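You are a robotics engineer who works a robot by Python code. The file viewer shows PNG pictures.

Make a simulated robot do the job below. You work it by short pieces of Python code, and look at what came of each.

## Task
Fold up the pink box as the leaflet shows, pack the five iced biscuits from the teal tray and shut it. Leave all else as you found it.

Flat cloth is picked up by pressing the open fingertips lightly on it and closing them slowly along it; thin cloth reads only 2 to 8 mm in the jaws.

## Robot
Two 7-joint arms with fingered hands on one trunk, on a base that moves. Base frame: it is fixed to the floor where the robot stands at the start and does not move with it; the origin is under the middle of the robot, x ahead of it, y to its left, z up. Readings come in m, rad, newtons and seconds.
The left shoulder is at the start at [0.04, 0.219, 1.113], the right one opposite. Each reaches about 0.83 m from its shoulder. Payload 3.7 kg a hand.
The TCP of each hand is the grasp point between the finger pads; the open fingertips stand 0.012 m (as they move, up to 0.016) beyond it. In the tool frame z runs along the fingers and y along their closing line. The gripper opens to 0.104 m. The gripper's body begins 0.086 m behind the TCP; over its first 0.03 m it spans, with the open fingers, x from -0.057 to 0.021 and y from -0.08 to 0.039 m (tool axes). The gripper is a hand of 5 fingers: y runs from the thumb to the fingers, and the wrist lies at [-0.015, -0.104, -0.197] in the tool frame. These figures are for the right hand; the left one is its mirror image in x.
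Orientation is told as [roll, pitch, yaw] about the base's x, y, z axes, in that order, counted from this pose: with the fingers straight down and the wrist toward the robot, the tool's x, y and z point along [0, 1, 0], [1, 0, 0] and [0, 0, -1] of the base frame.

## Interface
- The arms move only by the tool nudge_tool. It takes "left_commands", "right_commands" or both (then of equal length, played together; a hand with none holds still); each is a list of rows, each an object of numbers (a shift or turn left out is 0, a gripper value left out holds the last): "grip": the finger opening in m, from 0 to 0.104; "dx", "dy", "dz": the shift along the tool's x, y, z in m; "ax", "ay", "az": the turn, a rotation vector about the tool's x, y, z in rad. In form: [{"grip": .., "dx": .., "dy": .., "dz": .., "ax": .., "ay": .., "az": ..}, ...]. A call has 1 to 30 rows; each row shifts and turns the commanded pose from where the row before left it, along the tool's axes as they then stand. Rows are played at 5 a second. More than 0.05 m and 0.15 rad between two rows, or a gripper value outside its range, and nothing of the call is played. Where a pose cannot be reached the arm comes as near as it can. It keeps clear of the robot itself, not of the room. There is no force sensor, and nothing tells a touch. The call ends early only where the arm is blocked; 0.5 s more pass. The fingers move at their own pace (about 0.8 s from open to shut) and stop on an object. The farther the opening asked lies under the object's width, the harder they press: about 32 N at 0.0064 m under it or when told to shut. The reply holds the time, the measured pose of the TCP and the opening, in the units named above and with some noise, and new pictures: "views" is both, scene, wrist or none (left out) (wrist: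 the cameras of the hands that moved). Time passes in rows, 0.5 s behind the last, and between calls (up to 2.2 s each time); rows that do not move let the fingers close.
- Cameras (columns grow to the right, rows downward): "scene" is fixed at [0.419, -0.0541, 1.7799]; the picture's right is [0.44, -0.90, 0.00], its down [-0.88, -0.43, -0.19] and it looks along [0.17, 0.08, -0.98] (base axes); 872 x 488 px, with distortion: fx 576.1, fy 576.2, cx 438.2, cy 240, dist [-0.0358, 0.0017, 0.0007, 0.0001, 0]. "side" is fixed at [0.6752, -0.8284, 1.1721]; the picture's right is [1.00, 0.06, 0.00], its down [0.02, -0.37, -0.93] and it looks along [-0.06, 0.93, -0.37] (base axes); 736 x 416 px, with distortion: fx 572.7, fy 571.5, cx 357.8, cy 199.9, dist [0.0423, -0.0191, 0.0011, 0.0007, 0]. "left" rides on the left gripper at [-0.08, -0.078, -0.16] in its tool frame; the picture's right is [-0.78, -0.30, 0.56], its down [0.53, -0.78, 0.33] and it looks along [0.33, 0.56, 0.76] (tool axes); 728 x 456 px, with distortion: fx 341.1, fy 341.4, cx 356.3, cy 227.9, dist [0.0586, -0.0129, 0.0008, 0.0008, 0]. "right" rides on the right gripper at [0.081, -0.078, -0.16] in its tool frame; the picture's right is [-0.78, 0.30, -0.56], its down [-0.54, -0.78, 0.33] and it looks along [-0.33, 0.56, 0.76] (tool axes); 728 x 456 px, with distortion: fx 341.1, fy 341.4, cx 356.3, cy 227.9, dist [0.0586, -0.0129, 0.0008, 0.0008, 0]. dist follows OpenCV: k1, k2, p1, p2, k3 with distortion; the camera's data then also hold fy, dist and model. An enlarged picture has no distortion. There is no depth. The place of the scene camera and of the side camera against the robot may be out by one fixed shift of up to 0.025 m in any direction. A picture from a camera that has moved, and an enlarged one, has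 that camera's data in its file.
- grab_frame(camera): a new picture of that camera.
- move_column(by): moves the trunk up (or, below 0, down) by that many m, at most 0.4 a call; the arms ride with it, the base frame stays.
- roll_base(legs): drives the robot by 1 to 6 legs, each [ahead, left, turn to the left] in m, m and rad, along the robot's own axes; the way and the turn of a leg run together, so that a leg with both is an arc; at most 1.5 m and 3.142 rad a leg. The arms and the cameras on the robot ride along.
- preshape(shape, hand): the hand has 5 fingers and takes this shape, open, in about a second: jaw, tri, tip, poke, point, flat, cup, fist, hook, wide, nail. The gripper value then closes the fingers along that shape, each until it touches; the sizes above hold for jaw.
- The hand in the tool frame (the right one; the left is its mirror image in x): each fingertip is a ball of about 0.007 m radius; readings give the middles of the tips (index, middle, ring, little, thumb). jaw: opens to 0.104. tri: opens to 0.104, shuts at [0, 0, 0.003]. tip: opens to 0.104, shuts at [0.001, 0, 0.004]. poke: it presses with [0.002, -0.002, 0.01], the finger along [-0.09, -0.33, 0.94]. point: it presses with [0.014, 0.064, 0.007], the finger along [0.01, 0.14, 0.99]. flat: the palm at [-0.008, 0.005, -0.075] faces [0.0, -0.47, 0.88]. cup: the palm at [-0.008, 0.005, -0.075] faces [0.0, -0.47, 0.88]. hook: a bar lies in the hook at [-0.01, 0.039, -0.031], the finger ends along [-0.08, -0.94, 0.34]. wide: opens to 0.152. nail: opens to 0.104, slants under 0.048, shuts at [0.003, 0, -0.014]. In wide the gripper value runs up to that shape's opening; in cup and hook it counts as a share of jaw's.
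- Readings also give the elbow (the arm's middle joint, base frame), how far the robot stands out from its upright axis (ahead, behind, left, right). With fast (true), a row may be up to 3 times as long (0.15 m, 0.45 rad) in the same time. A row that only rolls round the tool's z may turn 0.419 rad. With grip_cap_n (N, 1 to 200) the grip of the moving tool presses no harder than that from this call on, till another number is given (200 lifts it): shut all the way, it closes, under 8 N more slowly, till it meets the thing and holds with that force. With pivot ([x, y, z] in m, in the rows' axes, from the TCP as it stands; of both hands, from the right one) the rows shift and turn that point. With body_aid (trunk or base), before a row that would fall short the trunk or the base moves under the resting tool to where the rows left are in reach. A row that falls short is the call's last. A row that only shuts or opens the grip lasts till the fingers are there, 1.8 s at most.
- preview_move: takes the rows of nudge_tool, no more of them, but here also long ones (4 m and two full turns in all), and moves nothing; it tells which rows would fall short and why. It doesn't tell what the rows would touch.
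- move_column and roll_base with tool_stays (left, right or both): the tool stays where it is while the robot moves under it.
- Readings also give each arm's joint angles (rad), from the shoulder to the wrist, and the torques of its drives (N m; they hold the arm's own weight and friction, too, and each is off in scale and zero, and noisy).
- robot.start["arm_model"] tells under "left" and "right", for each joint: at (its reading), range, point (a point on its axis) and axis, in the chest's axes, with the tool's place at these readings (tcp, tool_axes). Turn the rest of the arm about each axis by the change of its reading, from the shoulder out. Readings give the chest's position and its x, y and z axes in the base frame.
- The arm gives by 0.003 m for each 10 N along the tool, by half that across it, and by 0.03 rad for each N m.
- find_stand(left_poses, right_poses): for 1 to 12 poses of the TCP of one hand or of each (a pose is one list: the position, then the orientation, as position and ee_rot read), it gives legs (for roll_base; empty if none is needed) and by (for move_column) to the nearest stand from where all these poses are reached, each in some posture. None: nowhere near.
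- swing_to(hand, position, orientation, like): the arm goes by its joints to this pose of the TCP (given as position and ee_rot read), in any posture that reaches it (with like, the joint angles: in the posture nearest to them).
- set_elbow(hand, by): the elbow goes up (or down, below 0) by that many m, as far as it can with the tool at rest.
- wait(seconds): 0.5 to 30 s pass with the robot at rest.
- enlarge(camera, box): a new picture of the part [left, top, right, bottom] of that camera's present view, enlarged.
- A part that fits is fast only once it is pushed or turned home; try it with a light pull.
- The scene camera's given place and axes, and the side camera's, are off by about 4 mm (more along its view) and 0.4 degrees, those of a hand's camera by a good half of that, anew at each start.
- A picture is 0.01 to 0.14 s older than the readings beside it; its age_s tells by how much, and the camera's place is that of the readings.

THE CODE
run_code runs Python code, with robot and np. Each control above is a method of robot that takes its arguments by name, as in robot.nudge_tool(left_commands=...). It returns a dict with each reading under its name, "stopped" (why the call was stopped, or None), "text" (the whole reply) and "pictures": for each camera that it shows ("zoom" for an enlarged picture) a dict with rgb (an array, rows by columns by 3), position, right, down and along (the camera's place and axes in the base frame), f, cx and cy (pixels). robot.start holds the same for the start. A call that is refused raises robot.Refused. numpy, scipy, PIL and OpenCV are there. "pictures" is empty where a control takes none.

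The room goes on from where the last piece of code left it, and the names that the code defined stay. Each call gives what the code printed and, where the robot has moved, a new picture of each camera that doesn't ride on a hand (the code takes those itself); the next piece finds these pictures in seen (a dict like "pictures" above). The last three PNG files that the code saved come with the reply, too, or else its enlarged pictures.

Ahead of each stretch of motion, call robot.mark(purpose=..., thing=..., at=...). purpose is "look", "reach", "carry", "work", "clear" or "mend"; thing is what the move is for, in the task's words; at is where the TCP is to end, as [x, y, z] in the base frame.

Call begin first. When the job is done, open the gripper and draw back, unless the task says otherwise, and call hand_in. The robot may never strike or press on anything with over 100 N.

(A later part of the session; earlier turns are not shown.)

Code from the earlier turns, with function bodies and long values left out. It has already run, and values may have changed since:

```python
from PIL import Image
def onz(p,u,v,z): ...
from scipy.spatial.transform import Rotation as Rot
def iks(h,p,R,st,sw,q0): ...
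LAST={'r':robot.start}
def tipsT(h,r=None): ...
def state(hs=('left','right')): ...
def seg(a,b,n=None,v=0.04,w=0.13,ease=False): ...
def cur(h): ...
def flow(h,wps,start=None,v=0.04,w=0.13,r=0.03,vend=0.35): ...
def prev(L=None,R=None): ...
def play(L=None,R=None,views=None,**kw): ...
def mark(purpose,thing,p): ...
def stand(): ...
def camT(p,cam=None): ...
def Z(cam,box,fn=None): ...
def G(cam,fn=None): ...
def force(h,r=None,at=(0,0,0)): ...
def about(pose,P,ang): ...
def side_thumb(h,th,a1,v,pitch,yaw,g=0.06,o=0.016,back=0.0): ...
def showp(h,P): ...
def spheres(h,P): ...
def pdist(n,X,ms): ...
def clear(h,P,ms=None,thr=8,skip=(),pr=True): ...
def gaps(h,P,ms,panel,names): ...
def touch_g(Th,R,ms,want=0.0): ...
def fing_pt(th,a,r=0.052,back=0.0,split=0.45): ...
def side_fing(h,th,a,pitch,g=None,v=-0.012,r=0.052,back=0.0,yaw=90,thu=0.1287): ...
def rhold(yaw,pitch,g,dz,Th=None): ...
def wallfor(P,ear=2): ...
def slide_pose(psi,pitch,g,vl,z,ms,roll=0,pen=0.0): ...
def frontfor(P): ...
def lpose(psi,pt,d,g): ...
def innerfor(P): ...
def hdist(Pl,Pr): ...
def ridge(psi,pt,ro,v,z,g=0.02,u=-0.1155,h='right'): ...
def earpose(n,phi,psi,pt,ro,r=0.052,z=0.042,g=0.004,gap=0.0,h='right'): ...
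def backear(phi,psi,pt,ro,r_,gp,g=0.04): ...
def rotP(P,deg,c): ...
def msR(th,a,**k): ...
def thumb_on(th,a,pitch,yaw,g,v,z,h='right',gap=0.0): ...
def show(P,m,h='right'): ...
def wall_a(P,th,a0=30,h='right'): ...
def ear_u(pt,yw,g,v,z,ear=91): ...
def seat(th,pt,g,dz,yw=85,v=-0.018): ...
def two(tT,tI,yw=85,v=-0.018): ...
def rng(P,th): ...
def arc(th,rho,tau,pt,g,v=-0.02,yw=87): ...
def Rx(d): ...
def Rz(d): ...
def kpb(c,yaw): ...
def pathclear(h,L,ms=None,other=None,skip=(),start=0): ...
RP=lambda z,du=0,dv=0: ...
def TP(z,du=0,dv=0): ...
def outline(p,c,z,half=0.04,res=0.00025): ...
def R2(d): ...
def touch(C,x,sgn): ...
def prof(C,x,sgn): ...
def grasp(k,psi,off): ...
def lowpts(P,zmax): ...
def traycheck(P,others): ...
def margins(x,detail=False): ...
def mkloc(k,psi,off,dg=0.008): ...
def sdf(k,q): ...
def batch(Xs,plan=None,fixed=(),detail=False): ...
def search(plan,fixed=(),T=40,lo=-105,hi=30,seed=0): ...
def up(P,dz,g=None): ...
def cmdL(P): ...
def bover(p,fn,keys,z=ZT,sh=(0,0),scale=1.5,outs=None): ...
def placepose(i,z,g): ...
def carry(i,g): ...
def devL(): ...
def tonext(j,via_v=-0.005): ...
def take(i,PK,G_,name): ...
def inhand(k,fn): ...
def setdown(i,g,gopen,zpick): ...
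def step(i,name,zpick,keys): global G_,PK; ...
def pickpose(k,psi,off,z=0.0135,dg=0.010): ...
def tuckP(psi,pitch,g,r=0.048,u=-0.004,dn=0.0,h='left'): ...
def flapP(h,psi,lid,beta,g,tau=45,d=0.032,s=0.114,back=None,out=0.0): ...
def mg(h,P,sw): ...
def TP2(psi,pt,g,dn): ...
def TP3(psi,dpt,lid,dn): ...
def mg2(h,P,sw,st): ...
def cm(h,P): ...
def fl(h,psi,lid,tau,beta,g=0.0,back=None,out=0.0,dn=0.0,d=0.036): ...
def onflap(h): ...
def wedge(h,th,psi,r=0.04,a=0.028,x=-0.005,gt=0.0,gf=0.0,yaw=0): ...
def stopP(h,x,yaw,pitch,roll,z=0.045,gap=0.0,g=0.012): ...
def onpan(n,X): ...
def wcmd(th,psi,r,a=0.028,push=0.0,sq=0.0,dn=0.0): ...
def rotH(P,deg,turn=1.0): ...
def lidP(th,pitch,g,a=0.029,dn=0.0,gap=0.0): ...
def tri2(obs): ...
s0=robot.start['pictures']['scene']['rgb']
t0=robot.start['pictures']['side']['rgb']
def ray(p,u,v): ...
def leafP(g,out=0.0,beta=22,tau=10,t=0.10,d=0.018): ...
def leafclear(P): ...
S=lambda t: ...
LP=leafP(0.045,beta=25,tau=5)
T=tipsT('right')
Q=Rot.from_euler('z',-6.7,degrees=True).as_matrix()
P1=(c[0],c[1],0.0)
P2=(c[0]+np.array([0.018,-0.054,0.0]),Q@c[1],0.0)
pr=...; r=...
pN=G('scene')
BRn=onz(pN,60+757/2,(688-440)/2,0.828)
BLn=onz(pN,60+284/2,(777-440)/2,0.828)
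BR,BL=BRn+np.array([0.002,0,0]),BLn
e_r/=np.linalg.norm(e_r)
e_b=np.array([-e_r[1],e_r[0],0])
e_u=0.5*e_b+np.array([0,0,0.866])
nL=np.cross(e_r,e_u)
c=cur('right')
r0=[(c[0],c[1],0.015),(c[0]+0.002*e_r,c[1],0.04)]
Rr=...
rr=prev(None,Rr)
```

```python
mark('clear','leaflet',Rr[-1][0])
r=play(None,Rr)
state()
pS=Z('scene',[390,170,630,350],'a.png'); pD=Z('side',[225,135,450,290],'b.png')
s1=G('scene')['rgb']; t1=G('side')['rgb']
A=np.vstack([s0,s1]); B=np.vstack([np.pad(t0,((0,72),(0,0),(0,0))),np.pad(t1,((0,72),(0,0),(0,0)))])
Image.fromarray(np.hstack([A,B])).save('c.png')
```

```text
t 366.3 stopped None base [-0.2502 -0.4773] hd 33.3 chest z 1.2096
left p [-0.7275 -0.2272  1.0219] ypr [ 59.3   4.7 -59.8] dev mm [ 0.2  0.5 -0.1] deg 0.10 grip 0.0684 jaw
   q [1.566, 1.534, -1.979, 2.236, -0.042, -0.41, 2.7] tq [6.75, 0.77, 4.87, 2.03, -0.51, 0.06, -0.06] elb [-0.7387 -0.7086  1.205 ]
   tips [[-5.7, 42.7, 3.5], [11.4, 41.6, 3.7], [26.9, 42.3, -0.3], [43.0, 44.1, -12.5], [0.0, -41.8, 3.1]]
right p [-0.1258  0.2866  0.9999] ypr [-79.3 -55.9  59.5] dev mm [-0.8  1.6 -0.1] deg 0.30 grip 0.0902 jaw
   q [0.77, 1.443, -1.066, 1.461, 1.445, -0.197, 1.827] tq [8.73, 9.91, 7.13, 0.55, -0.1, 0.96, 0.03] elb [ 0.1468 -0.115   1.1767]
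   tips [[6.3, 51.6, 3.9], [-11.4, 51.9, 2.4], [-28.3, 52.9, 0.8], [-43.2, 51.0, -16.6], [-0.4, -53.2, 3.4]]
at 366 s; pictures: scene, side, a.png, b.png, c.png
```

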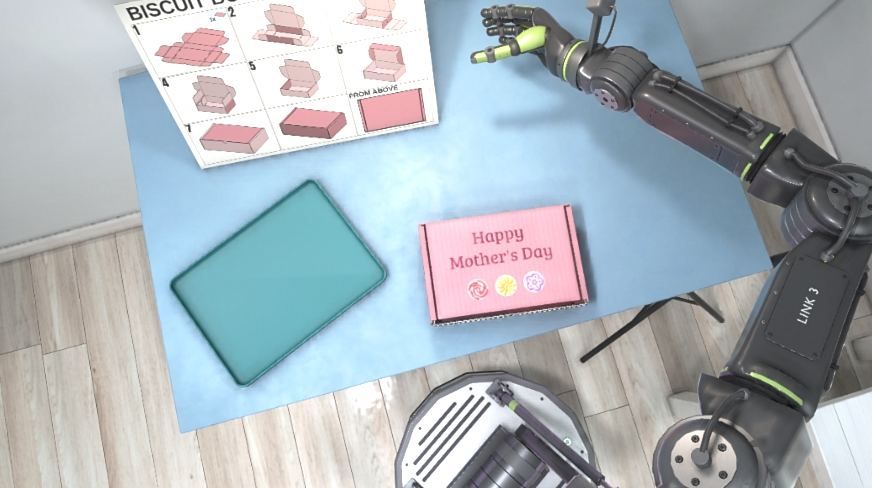

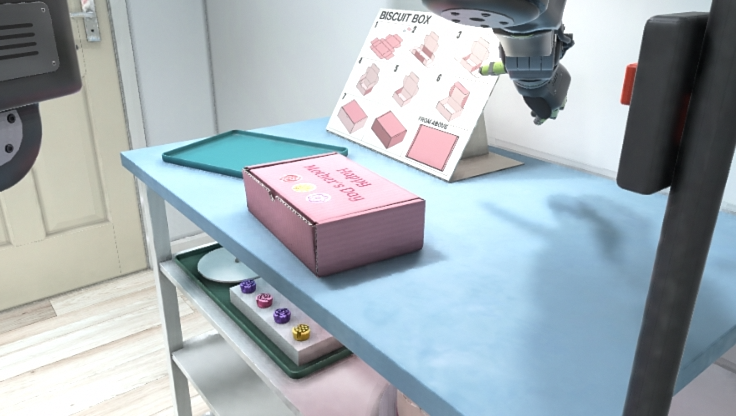

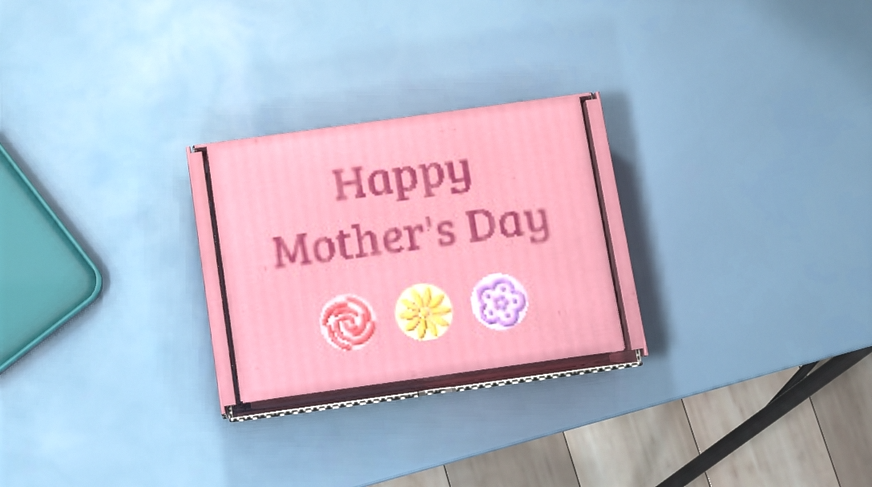

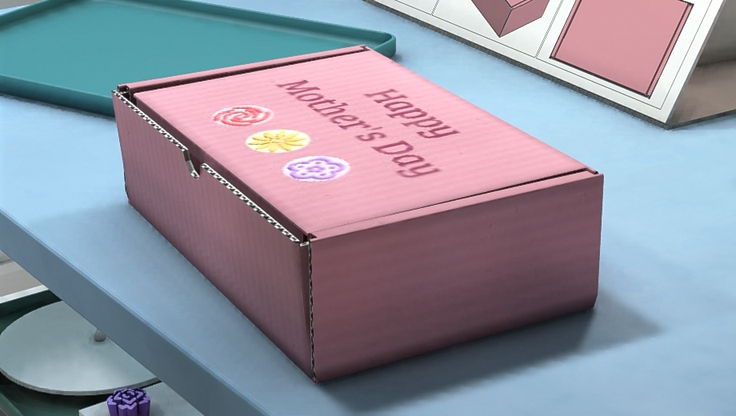

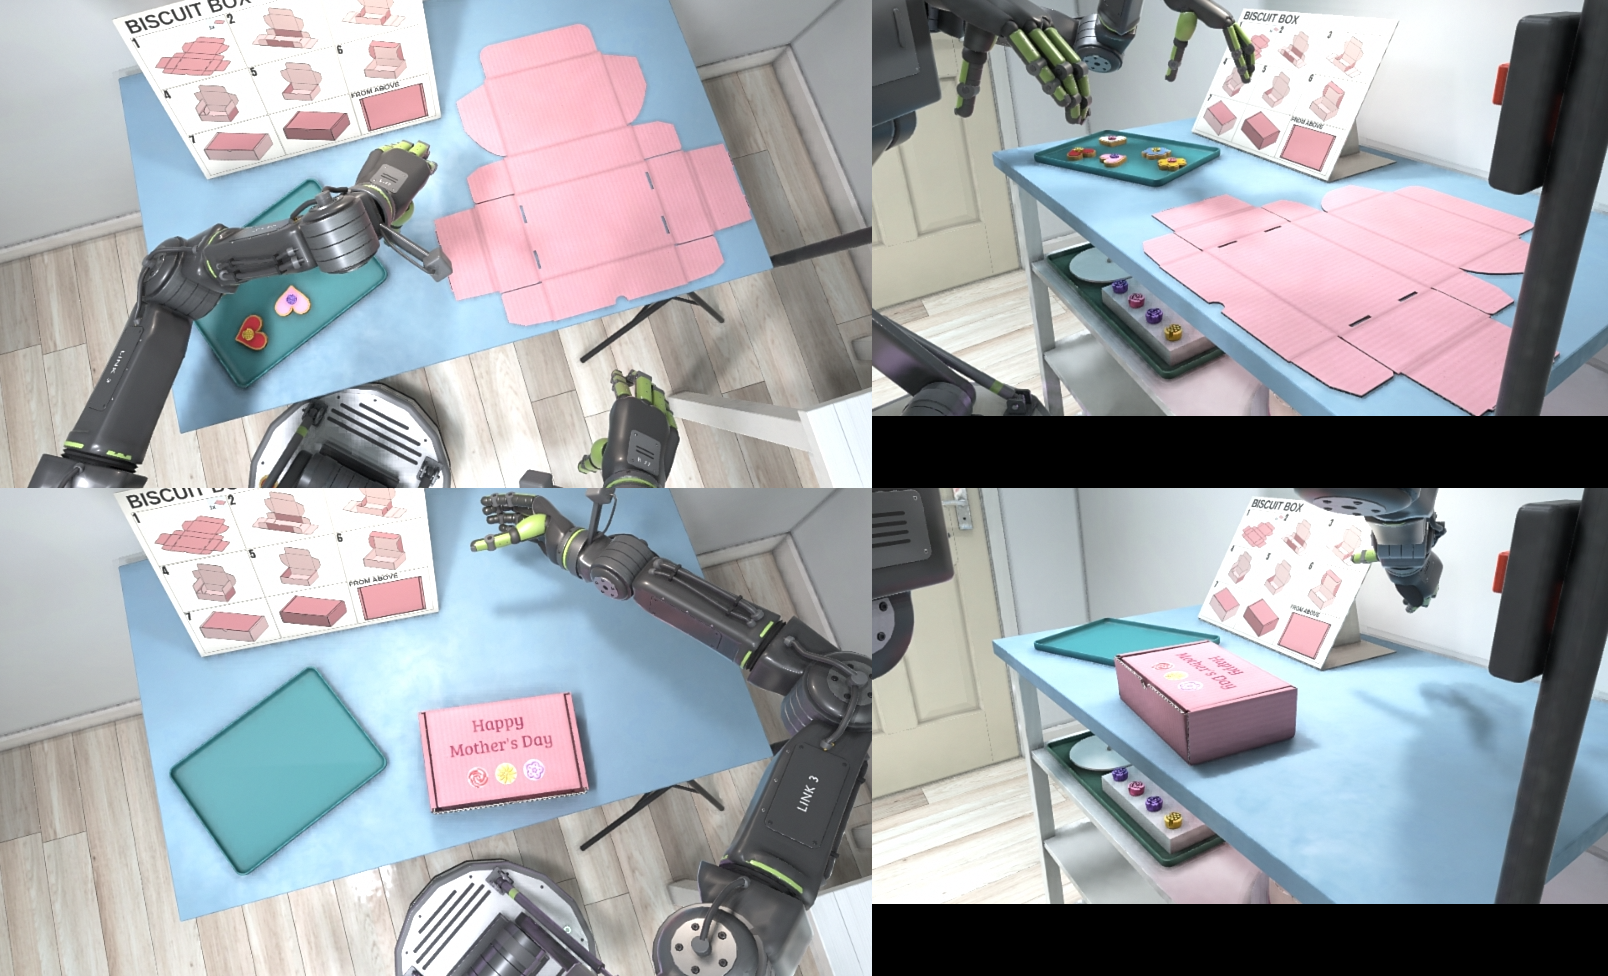

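Request:
hand_in()

```text
Handed in.
```

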